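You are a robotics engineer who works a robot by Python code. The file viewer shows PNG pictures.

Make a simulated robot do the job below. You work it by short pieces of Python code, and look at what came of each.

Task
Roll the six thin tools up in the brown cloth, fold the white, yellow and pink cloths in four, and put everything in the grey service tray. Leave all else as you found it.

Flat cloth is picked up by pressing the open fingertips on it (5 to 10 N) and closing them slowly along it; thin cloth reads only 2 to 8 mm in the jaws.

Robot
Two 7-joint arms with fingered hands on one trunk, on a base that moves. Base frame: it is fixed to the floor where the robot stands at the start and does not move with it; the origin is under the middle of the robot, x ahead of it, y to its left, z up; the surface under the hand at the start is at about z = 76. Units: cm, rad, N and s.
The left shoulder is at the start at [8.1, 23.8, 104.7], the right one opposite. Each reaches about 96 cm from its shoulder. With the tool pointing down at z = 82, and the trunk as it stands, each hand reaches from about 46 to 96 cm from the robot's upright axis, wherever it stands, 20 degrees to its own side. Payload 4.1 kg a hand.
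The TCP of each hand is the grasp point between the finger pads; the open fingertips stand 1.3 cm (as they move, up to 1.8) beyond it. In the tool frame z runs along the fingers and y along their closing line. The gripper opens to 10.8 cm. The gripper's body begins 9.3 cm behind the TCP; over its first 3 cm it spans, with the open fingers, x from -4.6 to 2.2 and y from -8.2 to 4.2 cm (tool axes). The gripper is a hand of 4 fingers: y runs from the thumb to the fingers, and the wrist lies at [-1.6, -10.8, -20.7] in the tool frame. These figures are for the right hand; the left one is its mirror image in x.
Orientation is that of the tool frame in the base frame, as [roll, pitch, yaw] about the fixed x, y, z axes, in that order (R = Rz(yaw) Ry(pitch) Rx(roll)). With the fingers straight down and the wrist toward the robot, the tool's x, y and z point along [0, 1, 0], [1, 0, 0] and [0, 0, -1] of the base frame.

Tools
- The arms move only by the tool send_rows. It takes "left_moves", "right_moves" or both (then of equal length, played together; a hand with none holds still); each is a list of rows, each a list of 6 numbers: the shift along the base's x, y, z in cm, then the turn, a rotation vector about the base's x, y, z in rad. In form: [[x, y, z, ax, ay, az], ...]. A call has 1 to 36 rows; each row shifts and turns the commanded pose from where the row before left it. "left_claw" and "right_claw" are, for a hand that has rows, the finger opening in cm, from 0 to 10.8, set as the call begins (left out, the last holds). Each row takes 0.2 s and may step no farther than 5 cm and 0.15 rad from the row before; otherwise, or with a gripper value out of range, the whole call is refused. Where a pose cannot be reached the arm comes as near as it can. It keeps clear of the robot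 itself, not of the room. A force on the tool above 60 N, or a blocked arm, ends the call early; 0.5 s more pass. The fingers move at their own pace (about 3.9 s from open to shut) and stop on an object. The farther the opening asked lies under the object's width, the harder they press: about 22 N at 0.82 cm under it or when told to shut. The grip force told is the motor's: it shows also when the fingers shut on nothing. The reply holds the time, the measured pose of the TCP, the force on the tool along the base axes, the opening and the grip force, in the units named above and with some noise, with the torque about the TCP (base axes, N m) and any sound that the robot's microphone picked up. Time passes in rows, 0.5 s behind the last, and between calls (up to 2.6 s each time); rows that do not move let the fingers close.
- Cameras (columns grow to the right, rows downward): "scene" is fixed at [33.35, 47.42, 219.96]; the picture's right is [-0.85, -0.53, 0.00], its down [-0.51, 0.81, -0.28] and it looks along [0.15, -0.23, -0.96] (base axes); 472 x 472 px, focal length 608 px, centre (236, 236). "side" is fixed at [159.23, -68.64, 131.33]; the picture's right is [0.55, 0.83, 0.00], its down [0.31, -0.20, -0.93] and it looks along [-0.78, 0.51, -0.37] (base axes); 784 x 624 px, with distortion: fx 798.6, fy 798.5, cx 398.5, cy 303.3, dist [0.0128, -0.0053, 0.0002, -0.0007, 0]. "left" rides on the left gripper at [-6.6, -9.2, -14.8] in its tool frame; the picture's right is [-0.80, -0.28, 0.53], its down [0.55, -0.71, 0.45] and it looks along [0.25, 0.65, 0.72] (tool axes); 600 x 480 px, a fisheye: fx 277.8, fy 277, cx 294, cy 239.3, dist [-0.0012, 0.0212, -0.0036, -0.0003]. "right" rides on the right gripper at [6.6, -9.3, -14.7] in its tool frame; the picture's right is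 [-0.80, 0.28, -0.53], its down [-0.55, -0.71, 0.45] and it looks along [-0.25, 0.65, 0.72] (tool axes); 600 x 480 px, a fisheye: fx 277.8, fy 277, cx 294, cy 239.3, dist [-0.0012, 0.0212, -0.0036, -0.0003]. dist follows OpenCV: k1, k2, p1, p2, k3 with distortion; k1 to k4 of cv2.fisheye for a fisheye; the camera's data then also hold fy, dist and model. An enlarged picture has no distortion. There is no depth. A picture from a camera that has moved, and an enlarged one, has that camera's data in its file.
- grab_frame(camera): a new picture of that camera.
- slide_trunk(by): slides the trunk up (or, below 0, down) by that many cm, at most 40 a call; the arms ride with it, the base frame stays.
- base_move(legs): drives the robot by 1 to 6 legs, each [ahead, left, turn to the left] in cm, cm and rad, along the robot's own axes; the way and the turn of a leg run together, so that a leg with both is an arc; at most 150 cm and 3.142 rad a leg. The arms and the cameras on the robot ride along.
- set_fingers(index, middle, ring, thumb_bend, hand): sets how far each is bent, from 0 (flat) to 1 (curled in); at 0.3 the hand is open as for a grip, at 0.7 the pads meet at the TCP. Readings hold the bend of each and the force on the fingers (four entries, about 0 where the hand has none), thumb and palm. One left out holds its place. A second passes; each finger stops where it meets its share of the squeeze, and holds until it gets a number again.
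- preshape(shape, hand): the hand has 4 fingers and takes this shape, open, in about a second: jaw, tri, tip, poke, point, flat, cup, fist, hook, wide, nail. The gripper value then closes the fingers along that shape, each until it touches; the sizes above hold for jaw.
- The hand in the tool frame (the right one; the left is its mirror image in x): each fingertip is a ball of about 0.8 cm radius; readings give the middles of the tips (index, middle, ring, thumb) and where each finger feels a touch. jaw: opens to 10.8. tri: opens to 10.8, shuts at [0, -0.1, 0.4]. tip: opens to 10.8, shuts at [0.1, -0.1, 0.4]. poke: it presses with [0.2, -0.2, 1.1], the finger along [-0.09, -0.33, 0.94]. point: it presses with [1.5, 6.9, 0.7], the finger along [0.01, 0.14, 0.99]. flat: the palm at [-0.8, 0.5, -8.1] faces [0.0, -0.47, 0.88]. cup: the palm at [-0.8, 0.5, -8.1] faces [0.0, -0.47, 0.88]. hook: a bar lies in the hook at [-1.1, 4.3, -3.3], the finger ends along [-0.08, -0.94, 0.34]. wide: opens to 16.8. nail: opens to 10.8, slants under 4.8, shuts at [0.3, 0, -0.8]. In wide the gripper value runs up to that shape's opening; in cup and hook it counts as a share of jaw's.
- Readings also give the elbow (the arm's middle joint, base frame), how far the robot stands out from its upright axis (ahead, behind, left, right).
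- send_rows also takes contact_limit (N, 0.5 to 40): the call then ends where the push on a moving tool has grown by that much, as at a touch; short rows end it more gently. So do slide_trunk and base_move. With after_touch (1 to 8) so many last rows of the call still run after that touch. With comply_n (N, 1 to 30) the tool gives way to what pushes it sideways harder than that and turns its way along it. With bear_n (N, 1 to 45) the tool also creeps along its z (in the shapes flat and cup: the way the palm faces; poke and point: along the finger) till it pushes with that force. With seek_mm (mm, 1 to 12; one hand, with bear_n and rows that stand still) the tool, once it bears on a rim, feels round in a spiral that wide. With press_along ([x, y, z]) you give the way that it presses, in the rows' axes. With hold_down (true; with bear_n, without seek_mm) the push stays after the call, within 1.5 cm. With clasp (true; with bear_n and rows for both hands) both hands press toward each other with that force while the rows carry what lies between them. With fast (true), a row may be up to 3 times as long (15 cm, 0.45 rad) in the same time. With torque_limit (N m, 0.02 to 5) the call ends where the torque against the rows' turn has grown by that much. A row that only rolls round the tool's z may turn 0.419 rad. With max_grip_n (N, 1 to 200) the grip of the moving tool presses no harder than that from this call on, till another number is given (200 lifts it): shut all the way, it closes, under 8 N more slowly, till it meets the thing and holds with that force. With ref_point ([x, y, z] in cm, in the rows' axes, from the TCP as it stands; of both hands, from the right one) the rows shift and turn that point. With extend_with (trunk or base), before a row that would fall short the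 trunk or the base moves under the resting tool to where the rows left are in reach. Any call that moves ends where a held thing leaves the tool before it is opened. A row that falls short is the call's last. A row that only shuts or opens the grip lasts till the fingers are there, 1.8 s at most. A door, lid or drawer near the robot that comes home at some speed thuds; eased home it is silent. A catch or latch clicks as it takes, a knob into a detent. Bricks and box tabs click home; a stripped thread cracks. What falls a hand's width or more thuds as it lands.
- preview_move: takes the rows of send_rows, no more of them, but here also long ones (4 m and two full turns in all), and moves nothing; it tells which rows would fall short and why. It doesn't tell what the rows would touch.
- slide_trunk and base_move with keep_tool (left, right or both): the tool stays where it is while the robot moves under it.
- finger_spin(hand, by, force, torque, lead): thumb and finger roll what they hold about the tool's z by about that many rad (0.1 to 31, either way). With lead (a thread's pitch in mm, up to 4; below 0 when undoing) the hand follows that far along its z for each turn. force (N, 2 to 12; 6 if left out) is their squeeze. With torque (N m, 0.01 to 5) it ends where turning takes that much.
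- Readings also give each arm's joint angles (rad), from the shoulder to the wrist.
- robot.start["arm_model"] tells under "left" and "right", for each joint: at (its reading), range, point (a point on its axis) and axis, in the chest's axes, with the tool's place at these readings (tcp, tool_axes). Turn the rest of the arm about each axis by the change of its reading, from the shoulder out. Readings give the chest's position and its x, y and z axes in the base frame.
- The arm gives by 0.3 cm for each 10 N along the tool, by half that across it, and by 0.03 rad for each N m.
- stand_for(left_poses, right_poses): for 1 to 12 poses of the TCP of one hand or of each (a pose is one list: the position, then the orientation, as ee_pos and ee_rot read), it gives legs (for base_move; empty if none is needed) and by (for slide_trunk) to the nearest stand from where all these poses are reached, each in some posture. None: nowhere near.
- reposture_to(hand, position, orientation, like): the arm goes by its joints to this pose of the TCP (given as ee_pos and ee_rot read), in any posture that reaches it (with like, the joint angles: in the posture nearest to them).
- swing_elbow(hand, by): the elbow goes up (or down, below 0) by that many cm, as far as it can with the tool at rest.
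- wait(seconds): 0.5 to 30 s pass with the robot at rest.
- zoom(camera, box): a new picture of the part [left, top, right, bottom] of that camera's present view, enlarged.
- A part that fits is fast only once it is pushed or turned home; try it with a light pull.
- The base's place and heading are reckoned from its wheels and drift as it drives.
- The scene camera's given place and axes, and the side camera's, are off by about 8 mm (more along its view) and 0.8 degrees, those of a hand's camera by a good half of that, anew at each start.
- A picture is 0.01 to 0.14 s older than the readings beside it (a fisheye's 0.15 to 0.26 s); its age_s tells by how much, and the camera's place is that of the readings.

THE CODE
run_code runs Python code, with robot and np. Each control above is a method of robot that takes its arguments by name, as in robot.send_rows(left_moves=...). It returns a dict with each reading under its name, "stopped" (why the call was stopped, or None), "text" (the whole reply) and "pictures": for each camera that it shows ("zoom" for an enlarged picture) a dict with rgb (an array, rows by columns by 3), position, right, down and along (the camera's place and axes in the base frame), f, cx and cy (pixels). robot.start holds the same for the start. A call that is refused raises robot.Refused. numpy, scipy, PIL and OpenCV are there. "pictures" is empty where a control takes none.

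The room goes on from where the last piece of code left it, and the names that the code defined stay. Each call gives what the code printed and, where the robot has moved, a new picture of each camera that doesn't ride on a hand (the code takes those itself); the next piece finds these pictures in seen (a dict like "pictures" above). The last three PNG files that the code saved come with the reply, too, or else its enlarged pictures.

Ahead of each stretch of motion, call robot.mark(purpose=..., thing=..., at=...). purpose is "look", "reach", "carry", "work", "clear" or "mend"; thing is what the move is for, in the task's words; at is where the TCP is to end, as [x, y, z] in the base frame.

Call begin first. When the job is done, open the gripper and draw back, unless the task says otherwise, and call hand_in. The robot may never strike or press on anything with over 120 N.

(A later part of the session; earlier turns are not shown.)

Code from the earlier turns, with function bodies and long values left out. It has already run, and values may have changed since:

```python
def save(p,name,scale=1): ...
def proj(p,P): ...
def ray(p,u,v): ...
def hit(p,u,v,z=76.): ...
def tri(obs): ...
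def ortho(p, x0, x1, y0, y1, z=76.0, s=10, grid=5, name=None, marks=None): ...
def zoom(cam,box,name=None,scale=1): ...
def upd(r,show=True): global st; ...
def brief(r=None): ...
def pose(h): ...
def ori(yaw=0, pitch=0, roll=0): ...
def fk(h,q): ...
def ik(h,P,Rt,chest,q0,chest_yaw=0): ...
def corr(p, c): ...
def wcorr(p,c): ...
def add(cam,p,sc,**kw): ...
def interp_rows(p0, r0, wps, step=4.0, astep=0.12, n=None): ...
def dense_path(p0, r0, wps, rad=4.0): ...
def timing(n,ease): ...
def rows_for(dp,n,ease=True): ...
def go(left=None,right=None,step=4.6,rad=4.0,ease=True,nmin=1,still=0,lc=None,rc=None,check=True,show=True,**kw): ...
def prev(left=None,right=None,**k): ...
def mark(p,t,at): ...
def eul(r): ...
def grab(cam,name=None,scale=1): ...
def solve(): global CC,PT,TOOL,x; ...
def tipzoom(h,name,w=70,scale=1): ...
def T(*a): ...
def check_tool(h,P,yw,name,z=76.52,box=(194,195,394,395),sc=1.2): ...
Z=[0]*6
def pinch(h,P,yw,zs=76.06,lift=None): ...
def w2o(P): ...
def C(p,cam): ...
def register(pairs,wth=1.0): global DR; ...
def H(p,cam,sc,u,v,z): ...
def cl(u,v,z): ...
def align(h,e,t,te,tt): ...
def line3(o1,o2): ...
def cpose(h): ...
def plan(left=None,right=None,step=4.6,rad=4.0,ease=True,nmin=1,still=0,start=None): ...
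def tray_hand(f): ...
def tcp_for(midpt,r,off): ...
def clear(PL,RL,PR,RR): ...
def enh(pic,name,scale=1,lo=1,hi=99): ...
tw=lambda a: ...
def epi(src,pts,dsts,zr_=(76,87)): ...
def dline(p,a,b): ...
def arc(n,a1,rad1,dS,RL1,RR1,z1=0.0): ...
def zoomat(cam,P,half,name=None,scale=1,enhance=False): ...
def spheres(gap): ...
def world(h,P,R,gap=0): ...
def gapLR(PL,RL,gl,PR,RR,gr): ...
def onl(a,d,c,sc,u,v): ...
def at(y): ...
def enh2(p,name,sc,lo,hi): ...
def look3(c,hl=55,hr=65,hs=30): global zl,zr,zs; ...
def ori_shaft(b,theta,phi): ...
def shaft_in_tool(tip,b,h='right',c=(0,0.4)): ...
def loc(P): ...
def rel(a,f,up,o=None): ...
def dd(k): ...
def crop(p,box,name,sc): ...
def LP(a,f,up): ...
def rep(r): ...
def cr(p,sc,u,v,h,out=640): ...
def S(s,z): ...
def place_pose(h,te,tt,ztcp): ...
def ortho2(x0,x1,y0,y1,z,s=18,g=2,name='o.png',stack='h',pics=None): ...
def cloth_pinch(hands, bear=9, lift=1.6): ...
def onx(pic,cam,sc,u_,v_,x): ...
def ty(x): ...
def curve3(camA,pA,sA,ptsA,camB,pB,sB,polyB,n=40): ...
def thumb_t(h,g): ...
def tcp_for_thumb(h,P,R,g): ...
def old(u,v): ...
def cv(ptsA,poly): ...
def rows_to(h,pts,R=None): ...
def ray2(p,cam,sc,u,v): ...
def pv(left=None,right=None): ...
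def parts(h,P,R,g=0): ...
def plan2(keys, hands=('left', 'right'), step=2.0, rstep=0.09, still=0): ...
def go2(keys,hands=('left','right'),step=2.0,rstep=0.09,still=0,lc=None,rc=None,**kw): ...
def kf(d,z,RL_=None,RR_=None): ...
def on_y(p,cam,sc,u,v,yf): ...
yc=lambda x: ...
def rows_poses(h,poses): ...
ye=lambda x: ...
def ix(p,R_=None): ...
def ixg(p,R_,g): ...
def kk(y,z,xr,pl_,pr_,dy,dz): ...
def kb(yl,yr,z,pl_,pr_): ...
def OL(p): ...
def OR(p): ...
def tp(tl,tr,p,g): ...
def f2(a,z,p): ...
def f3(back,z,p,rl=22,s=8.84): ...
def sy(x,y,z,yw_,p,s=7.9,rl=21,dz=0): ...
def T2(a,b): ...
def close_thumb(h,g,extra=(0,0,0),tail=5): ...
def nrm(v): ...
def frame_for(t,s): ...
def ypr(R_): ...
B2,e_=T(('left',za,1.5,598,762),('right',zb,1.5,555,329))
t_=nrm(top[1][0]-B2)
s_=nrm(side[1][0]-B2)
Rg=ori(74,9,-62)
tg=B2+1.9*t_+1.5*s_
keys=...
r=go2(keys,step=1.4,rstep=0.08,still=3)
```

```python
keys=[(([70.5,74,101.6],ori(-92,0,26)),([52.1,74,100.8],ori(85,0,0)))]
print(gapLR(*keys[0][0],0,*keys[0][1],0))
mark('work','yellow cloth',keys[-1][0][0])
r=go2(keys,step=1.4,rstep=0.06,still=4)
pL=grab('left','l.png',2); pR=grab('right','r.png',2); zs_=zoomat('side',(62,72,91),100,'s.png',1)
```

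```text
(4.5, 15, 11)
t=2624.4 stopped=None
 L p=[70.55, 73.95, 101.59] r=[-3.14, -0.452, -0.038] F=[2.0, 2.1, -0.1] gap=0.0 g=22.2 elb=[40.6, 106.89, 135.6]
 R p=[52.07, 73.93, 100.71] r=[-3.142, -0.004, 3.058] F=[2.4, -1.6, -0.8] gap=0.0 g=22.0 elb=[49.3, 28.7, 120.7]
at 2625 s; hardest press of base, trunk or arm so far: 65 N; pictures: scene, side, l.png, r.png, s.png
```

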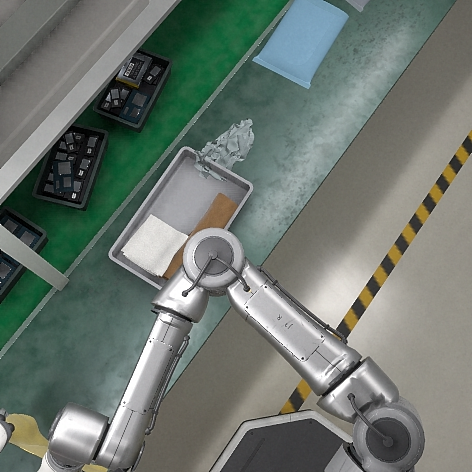

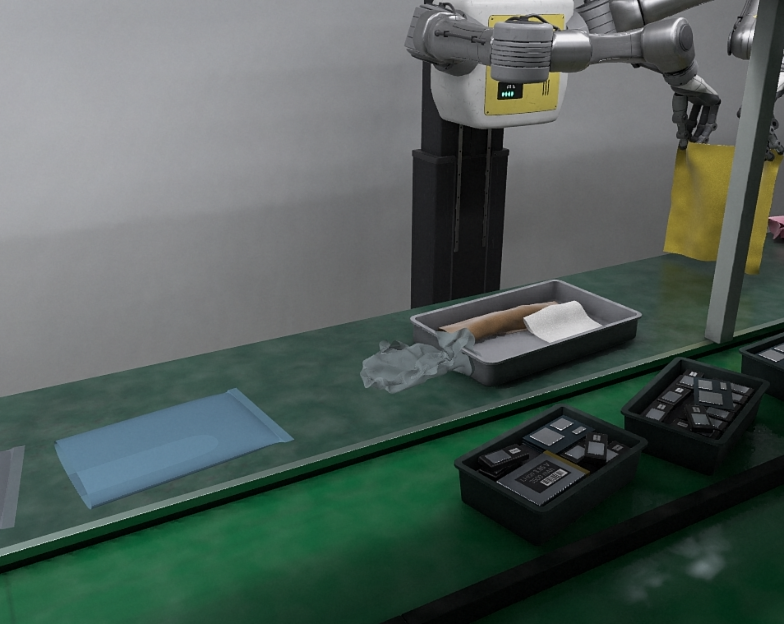

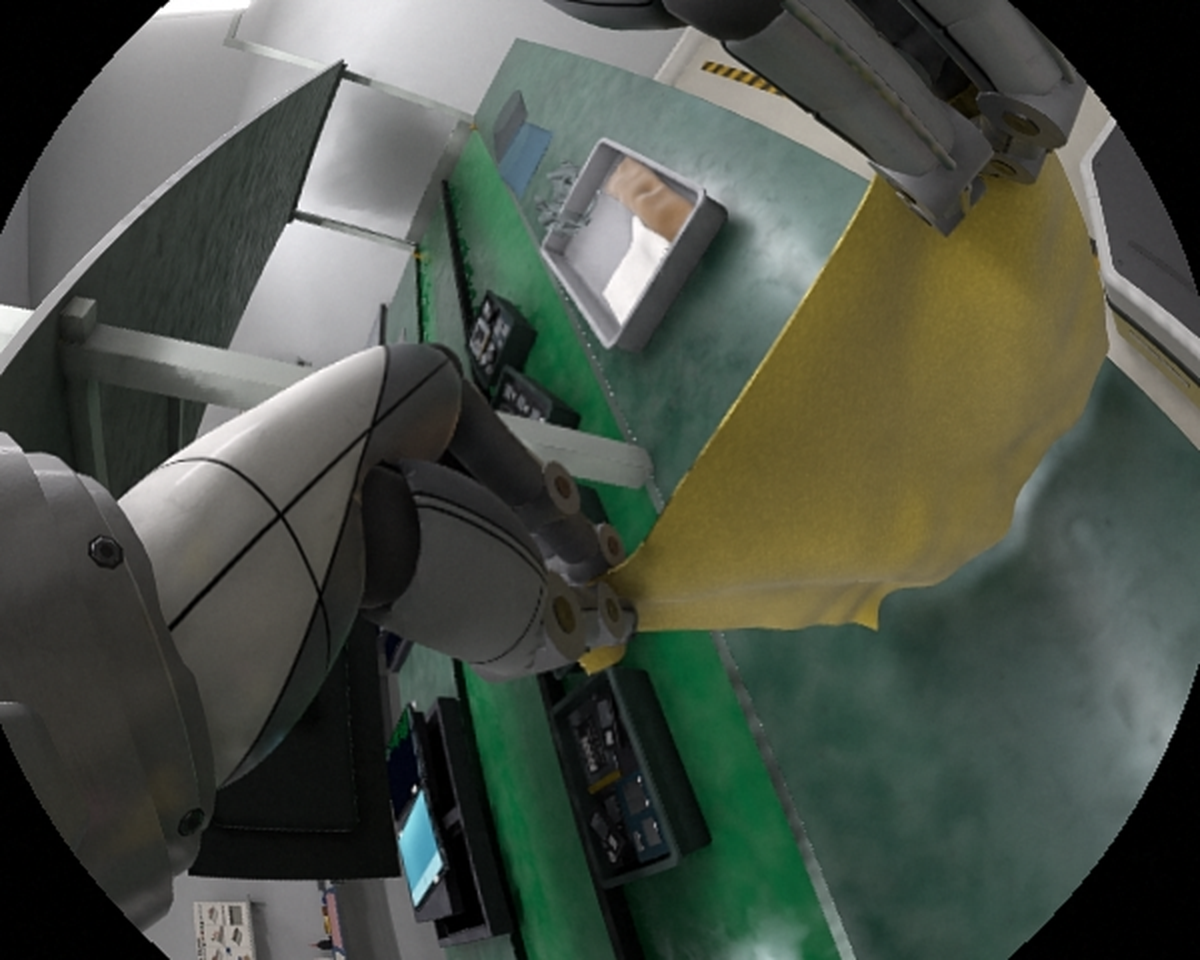

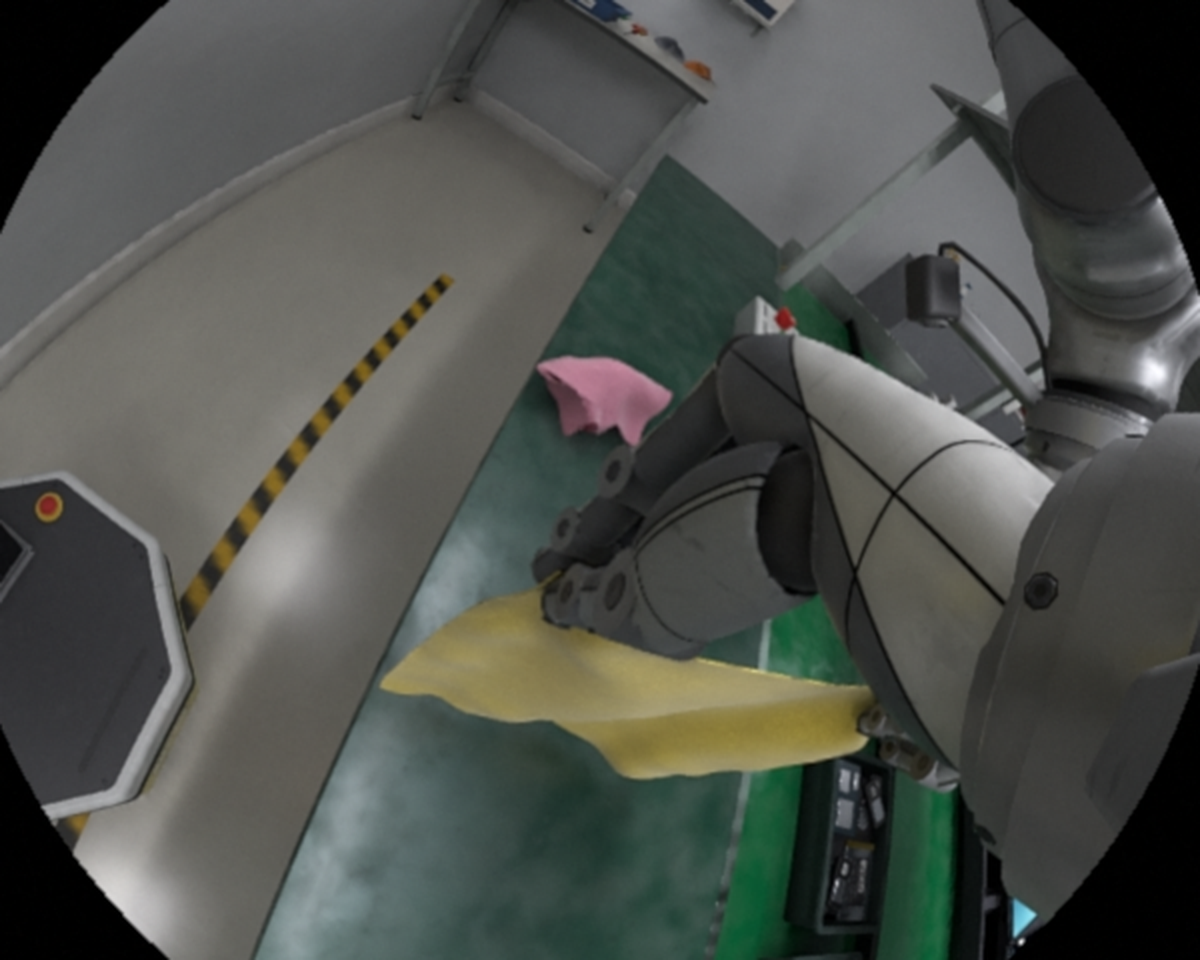

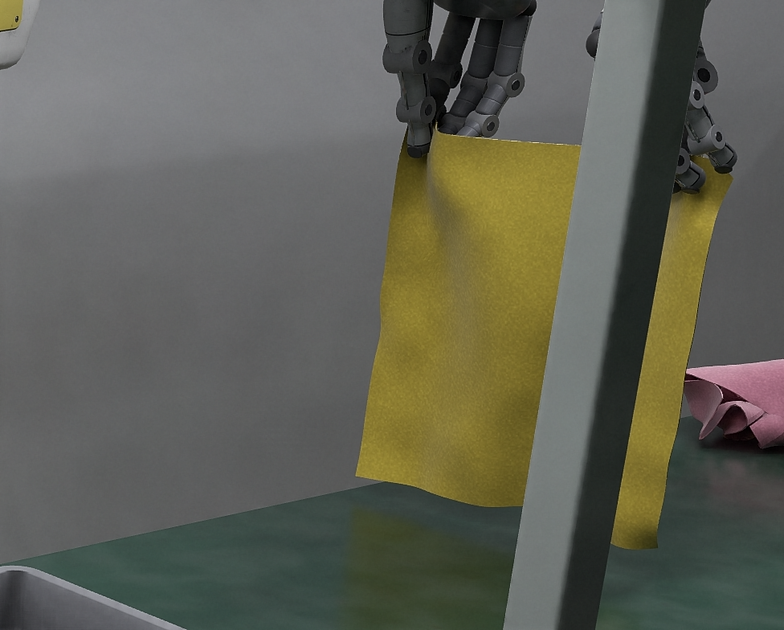

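```python
c1,e1=T(('side',zs_,1,356,476),('right',pR,2,381,686)); c2,e2=T(('side',zs_,1,657,548),('left',pL,2,878,630)); c3,e3=T(('side',zs_,1,732,177),('left',pL,2,585,672))
print(c1,e1,c2,e2,c3,e3,np.linalg.norm(c1-c2),np.linalg.norm(c3-c2))
def kk2(y,z,xr,pl_,pr_,dy,dz,sep=18.45,rl=26): return (([xr+sep,y,z],ori(-92,pl_,rl)),([xr,y+dy,z+dz],ori(85,pr_,0)))
lay=[kk2(69,99.8,51.6,6,-6,0,-0.6),kk2(63,97.4,51.2,14,-14,0.2,-0.5),kk2(58.5,94,50.7,20,-20,0.3,-0.4),kk2(53.5,89,50,22,-22,0.4,-0.3),kk2(49.3,84.7,49.5,16,-16,0.5,-0.2),kk2(47,82.3,49.3,10,-10,0.5,0)]
back=[kk2(50.5,83.3,49,-5,3,0.3,0),kk2(56,82.6,49.1,-26,30,0,0),kk2(60,80.7,49.2,-37,42,0,0),kk2(64,78.6,49.3,-40,45,0,0.7)]
print([gapLR(*k[0],0,*k[1],0) for k in lay+back]); print(pv([k[0] for k in lay+back],[k[1] for k in lay+back]))
for k in back[-1:]:
    a,ra=world('left',np.array(k[0][0]),k[0][1],2); print(np.sort(a[:,2]-ra)[:4])
```

```text
[50.72 72.75 77.08] [0.17 0.17] [72.7  74.6  78.09] [0.14 0.14] [ 72.35  75.9  101.43] [0.19 0.19] 22.080828788793237 23.378795948465786
[(4.5, 15, 11), (4.4, 15, 11), (4.3, 15, 11), (4.1, 15, 11), (4.0, 15, 11), (3.9, 15, 11), (4.3, 15, 11), (3.8, 15, 11), (3.7, 15, 11), (3.9, 15, 11)]
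every row is in reach
[76.21360584 77.08120575 78.15474421 78.52690539]
at 2625 s; hardest press of base, trunk or arm so far: 65 N; pictures: scene, side
```

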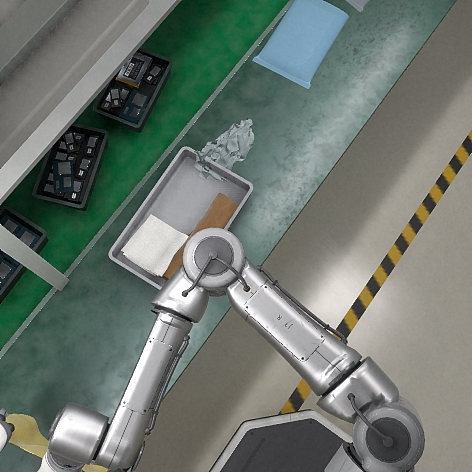

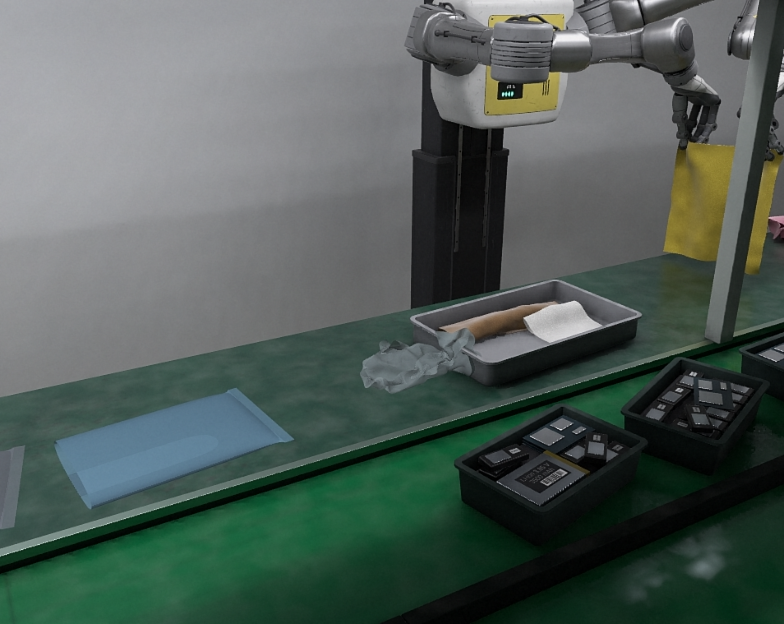

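```python
lay=[kk2(69,99.6,51.9,6,-6,0,0.1),kk2(63,97.3,51.3,14,-14,0.2,0.1),kk2(58.5,94,50.6,20,-20,0.3,0.1),kk2(53.5,89,49.6,22,-22,0.4,0.1),kk2(49.3,84.7,48.9,16,-16,0.5,0.1),kk2(47,82.3,48.6,10,-10,0.5,0.1)]
mark('work','yellow cloth',lay[-1][0][0])
r=go2(lay,step=1.35,rstep=0.08,still=2)
pL=grab('left','l.png',2); zs_=zoomat('side',(60,58,78),70,'s.png',1)
zs=zoom('scene',[30,330,172,472]); ortho(C(zs,'scene'),42,78,42,74,76.6,24,2,'a.png')
```

```text
t=2632.4 stopped=None
 L p=[66.93, 46.99, 82.29] r=[-2.944, -0.449, -0.117] F=[2.3, -1.0, 0.1] gap=0.0 g=21.7 elb=[52.1, 84.4, 118.8]
 R p=[48.53, 47.52, 82.44] r=[2.962, 0.003, 3.048] F=[1.2, -1.3, -0.9] gap=0.0 g=21.5 elb=[32.2, 5.1, 112.5]
at 2633 s; hardest press of base, trunk or arm so far: 65 N; pictures: scene, side, l.png, s.png, a.png
```

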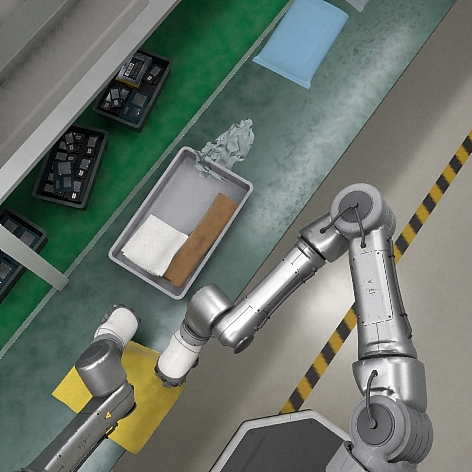

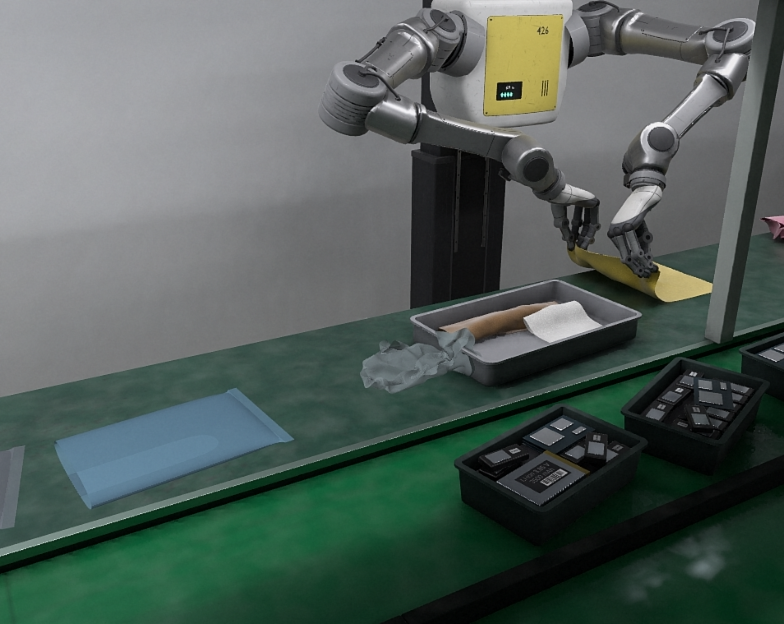

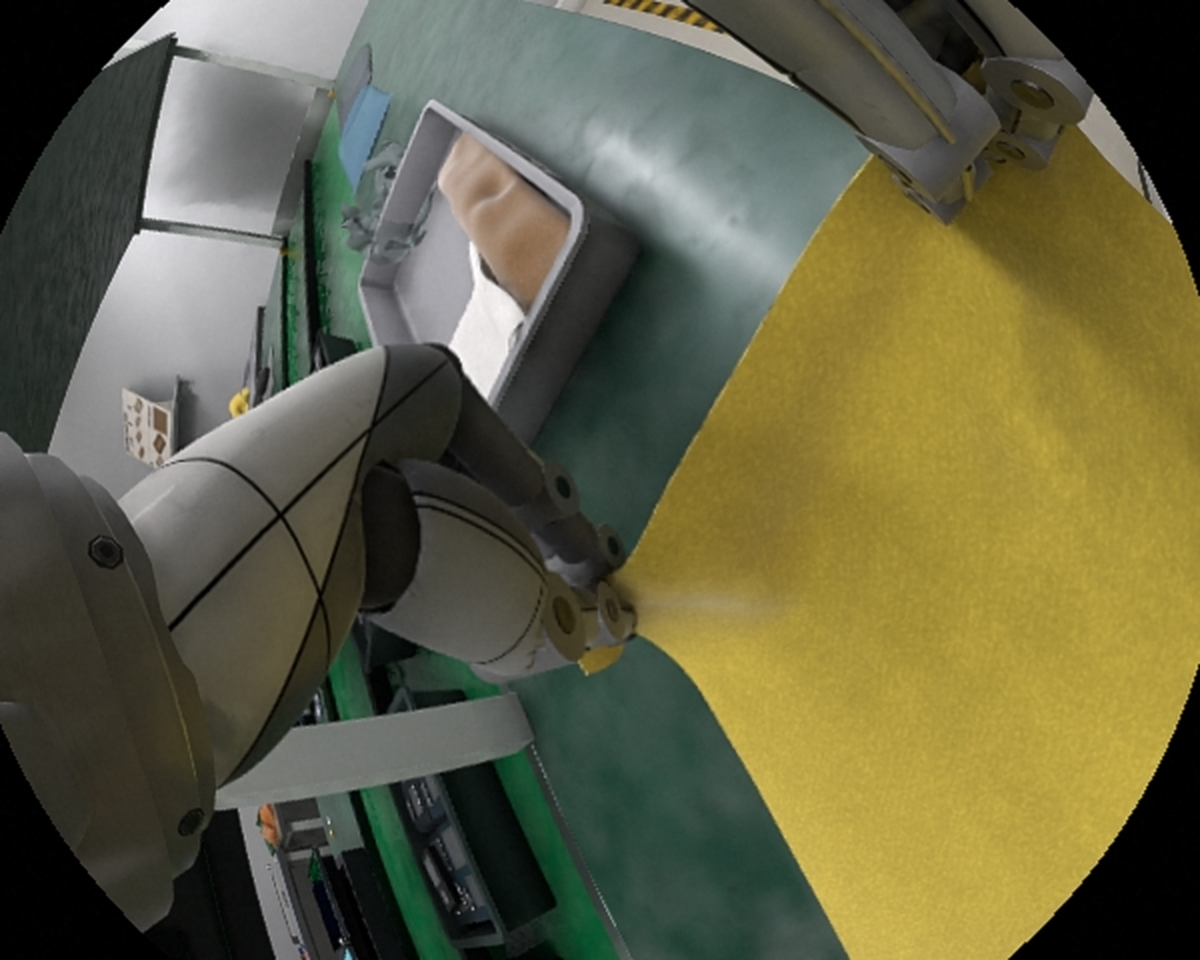

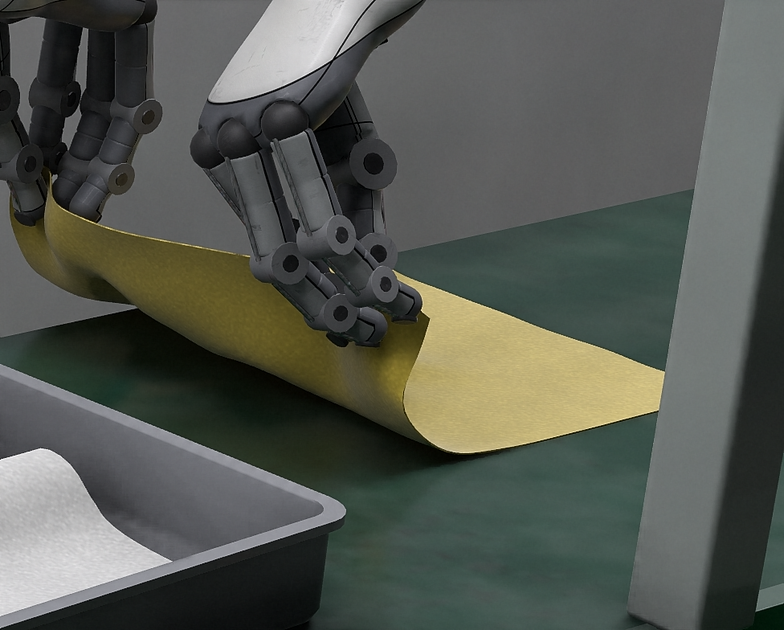

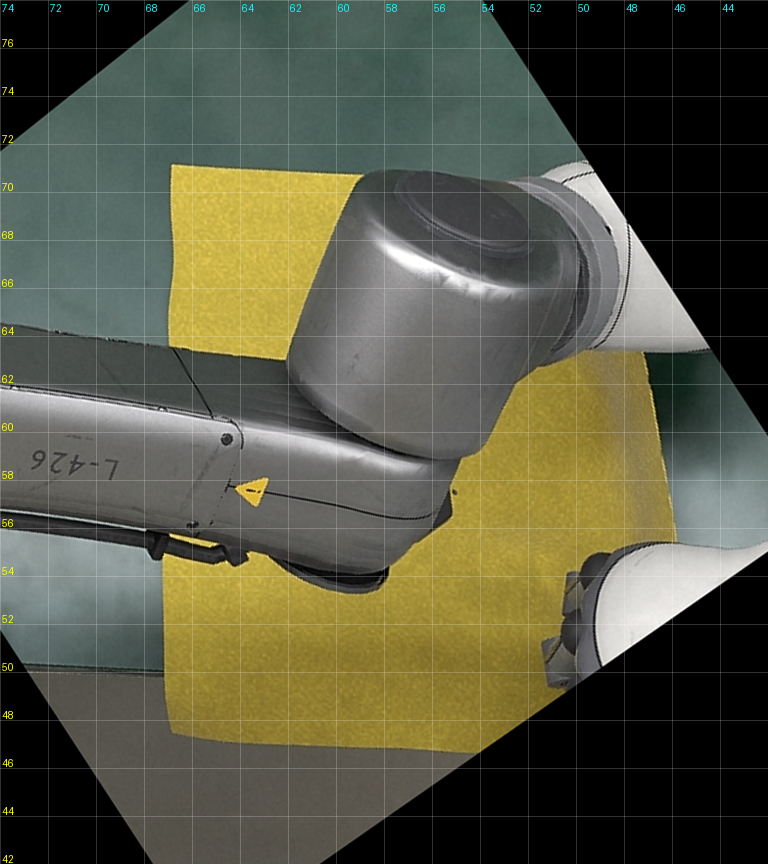

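```python
back=[kk2(50.5,83.3,48.8,-5,3,0.3,0,18.5),kk2(56,82.6,49.0,-26,30,0,0,18.6),kk2(60,80.8,49.2,-37,42,0,0,18.6,24),kk2(63.6,79.2,49.35,-40,45,0,0.3,18.6,24)]
mark('work','yellow cloth',back[-1][0][0])
r=go2(back,step=1.1,rstep=0.08,still=2)
pL=grab('left','l.png',2); zs_=zoomat('side',(60,58,78),70,'s.png',1)
zs=zoom('scene',[30,330,172,472]); ortho(C(zs,'scene'),42,78,42,74,76.6,24,2,'a.png')
```

```text
t=2638.5 stopped=None
 L p=[67.98, 63.54, 79.22] r=[2.396, -0.318, 0.242] F=[0.8, 1.7, 1.6] gap=0.0 g=21.9 elb=[38.7, 105.7, 101.5]
 R p=[49.32, 63.58, 79.5] r=[-2.351, -0.006, 3.06] F=[1.9, -2.6, -1.2] gap=0.0 g=22.1 elb=[49.0, 37.5, 111.9]
at 2639 s; hardest press of base, trunk or arm so far: 65 N; pictures: scene, side, l.png, s.png, a.png
```

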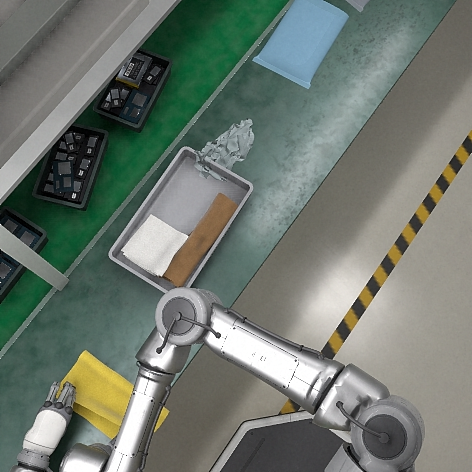

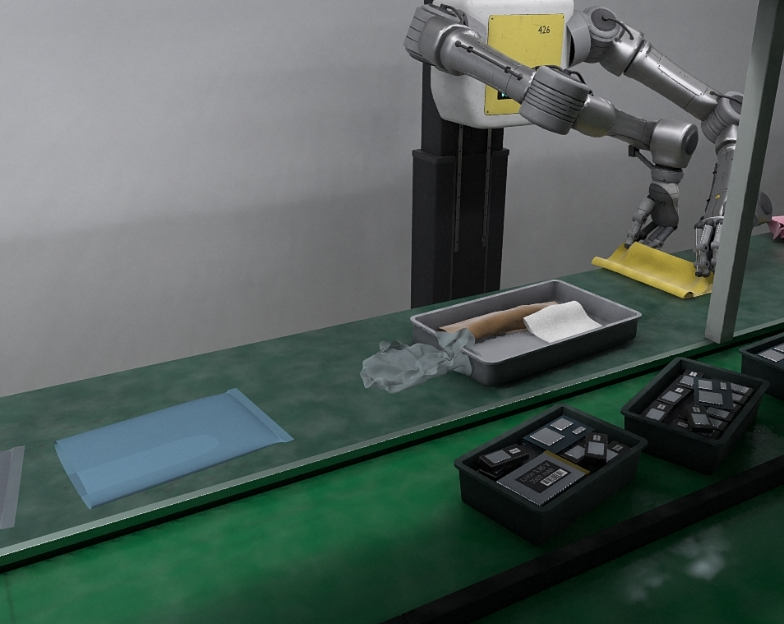

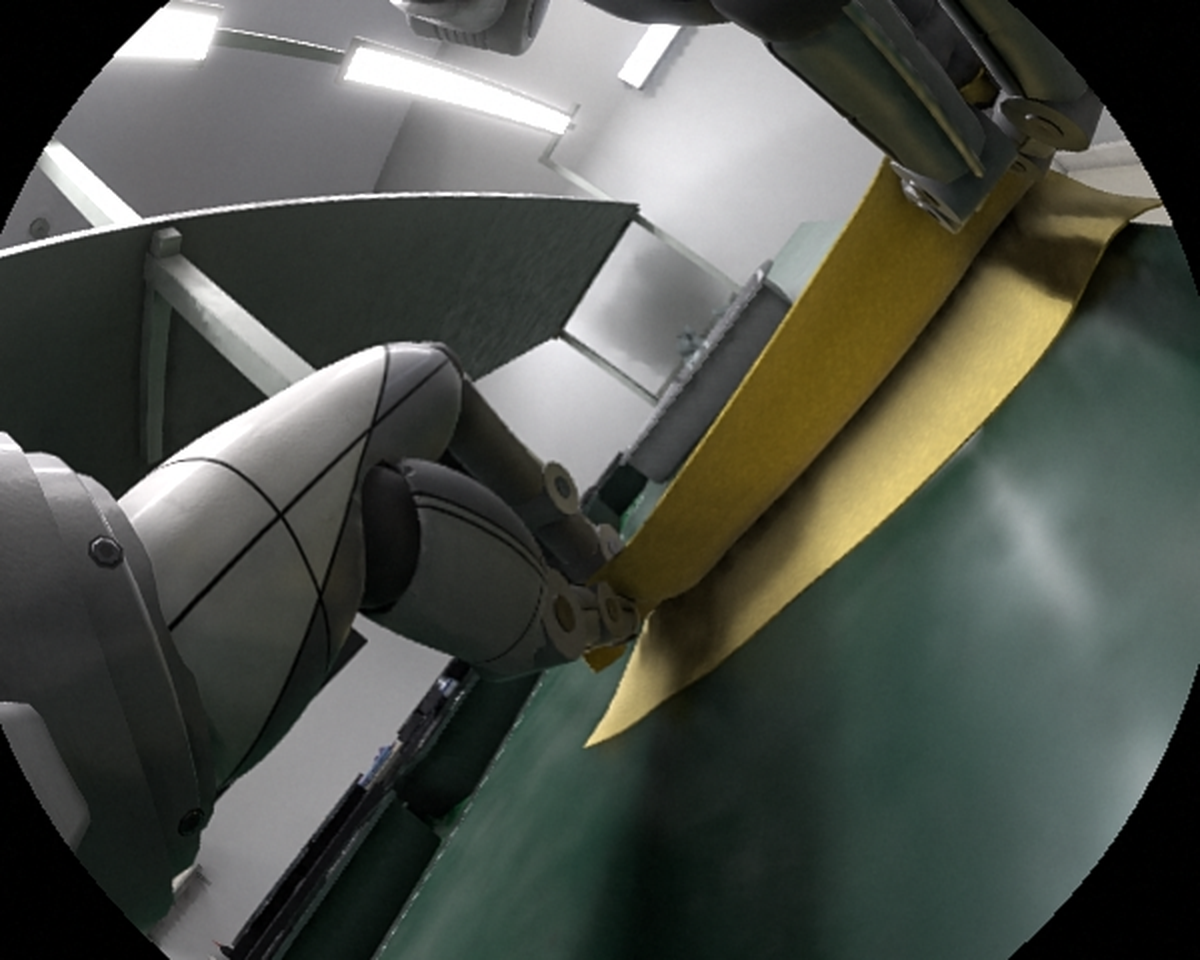

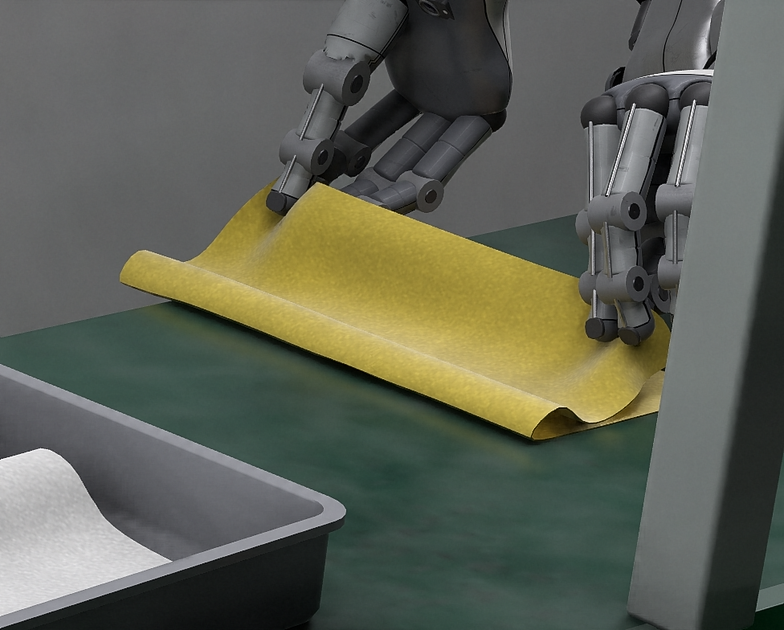

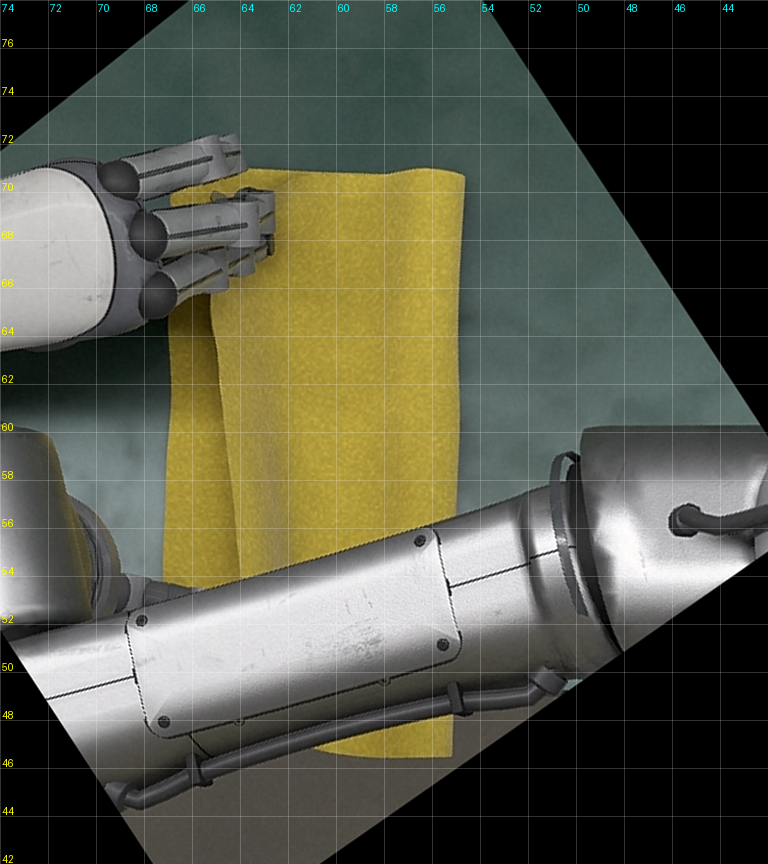

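```python
PL,RL=cpose('left'); PR,RR=cpose('right')
keys=[((PL+[0,0.4,-0.1],ori(-92,-43,24)),(PR+[0,0.75,-0.15],ori(85,48,0)))]
r=go2(keys,step=0.5,still=0)
mark('clear','yellow cloth',PL+[1.5,4,0.5])
r=upd(robot.send_rows(left_moves=[Z]*5,right_moves=[Z]*5,left_claw=2,right_claw=2),True)
pL=grab('left','l.png',2); zs_=zoomat('side',(60,60,78),65,'s.png',1); pR=grab('right','r.png',2)
```

```text
t=2639.4 stopped=None
 L p=[67.96, 63.97, 79.14] r=[2.344, -0.295, 0.258] F=[1.4, 1.3, 1.8] gap=0.0 g=21.7 elb=[38.3, 105.6, 100.9]
 R p=[49.32, 64.35, 79.33] r=[-2.307, 0.001, 3.052] F=[1.2, -1.7, -0.8] gap=0.0 g=21.6 elb=[48.9, 39.4, 111.8]
t=2641.2 stopped=None
 L p=[67.97, 63.95, 79.13] r=[2.344, -0.295, 0.258] F=[1.4, 0.9, 2.3] gap=2.18 g=0.1 elb=[38.3, 105.6, 100.9]
 R p=[49.31, 64.32, 79.33] r=[-2.307, 0.001, 3.052] F=[0.4, -1.8, -0.9] gap=2.19 g=0.0 elb=[48.9, 39.4, 111.8]
at 2641 s; hardest press of base, trunk or arm so far: 65 N; pictures: scene, side, l.png, s.png, r.png
```

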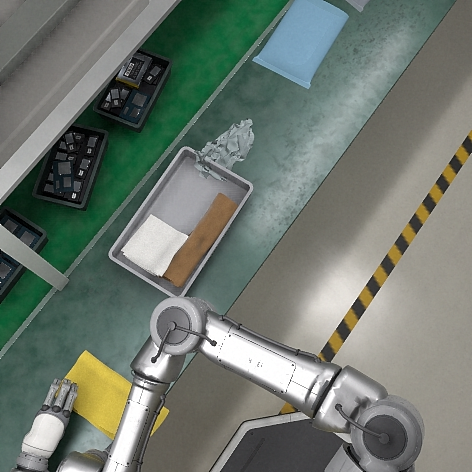

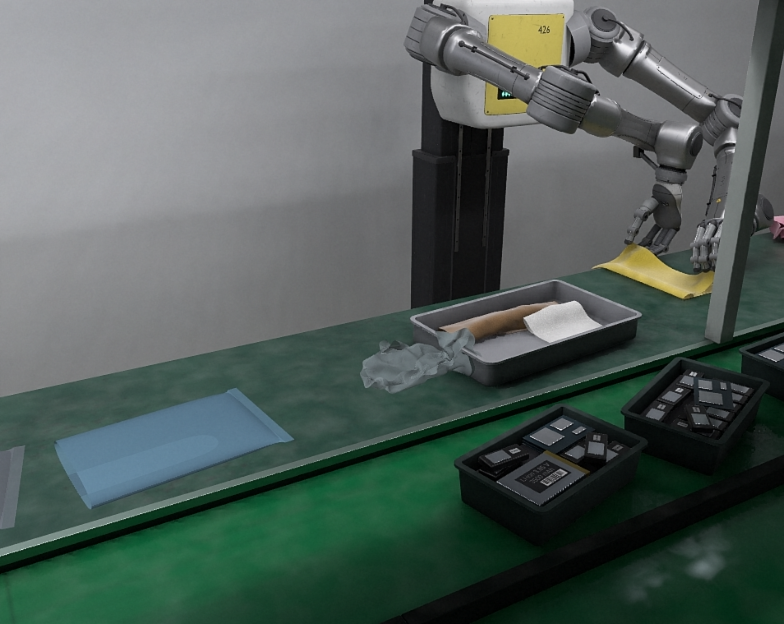

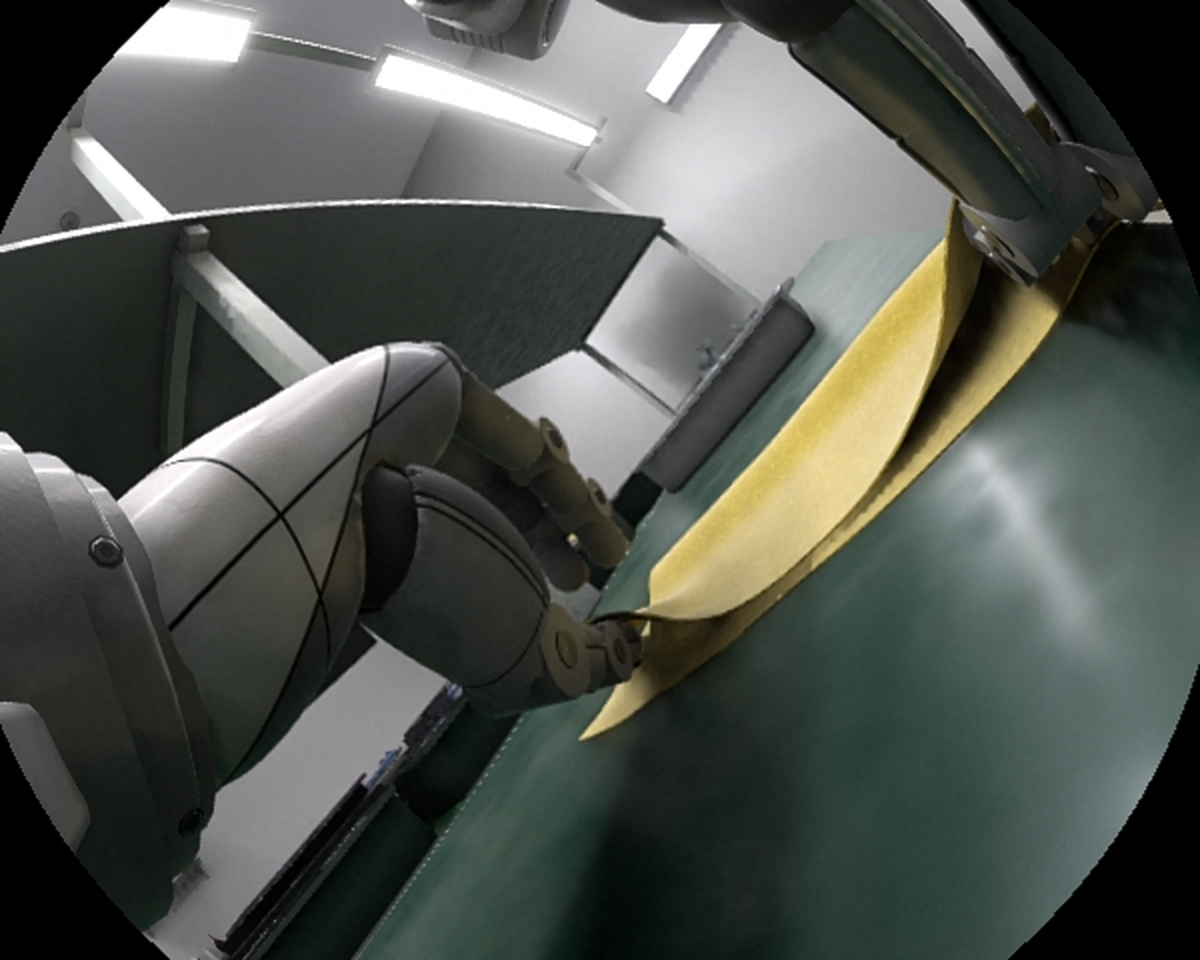

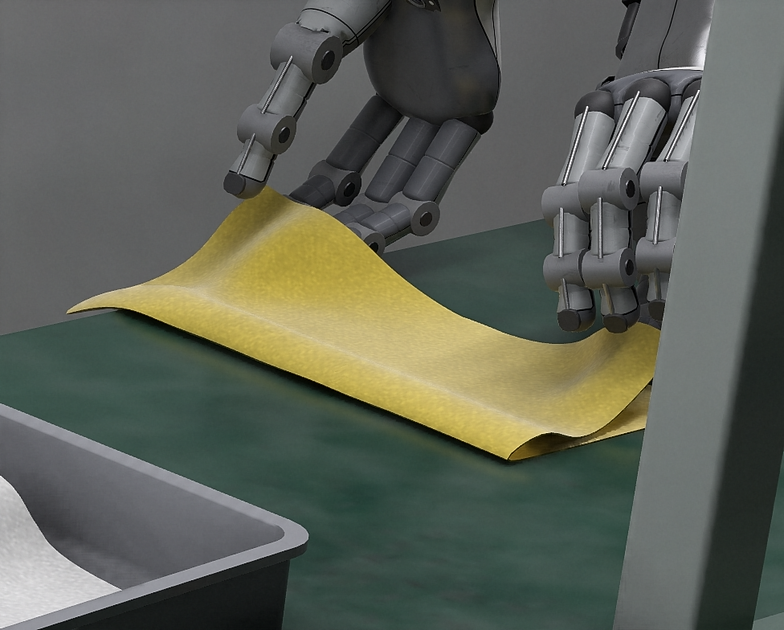

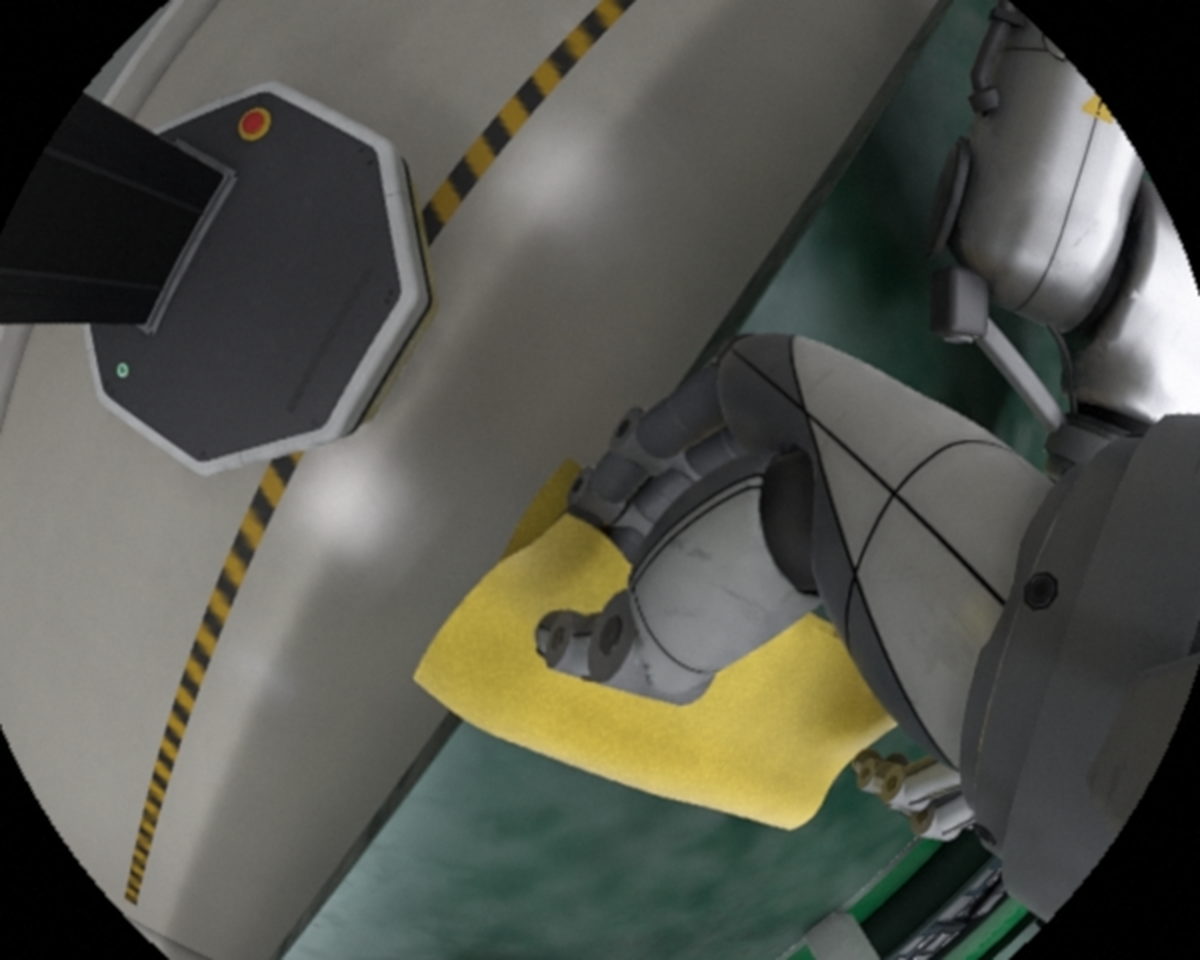

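```python
PL,RL=cpose('left'); PR,RR=cpose('right')
keys=[((PL+[0.7,2.0,0.05],RL),(PR+[-0.8,2.0,0.05],RR)),((PL+[1.5,4.6,0.6],RL),(PR+[-2,4.4,0.4],RR)),((PL+[2,7,4],ori(-90,-35,20)),(PR+[-4,5.0,3.5],ori(82,38,0)))]
mark('clear','yellow cloth',keys[-1][0][0])
r=go2(keys,step=1.0,still=1)
pR=grab('right','r.png',2); zs_=zoomat('side',(60,60,78),65,'s.png',1)
zs=zoom('scene',[30,330,172,472]); ortho(C(zs,'scene'),42,78,42,74,76.6,24,2,'a.png')
```

```text
t=2643.8 stopped=None
 L p=[69.99, 71.01, 83.08] r=[2.504, -0.289, 0.208] F=[1.2, 2.2, 0.9] gap=2.18 g=0.0 elb=[39.5, 109.4, 108.8]
 R p=[45.35, 69.34, 82.88] r=[-2.478, 0.007, 3.0] F=[1.4, -2.8, -0.5] gap=2.19 g=0.1 elb=[49.1, 39.5, 112.5]
at 2644 s; hardest press of base, trunk or arm so far: 65 N; pictures: scene, side, r.png, s.png, a.png
```

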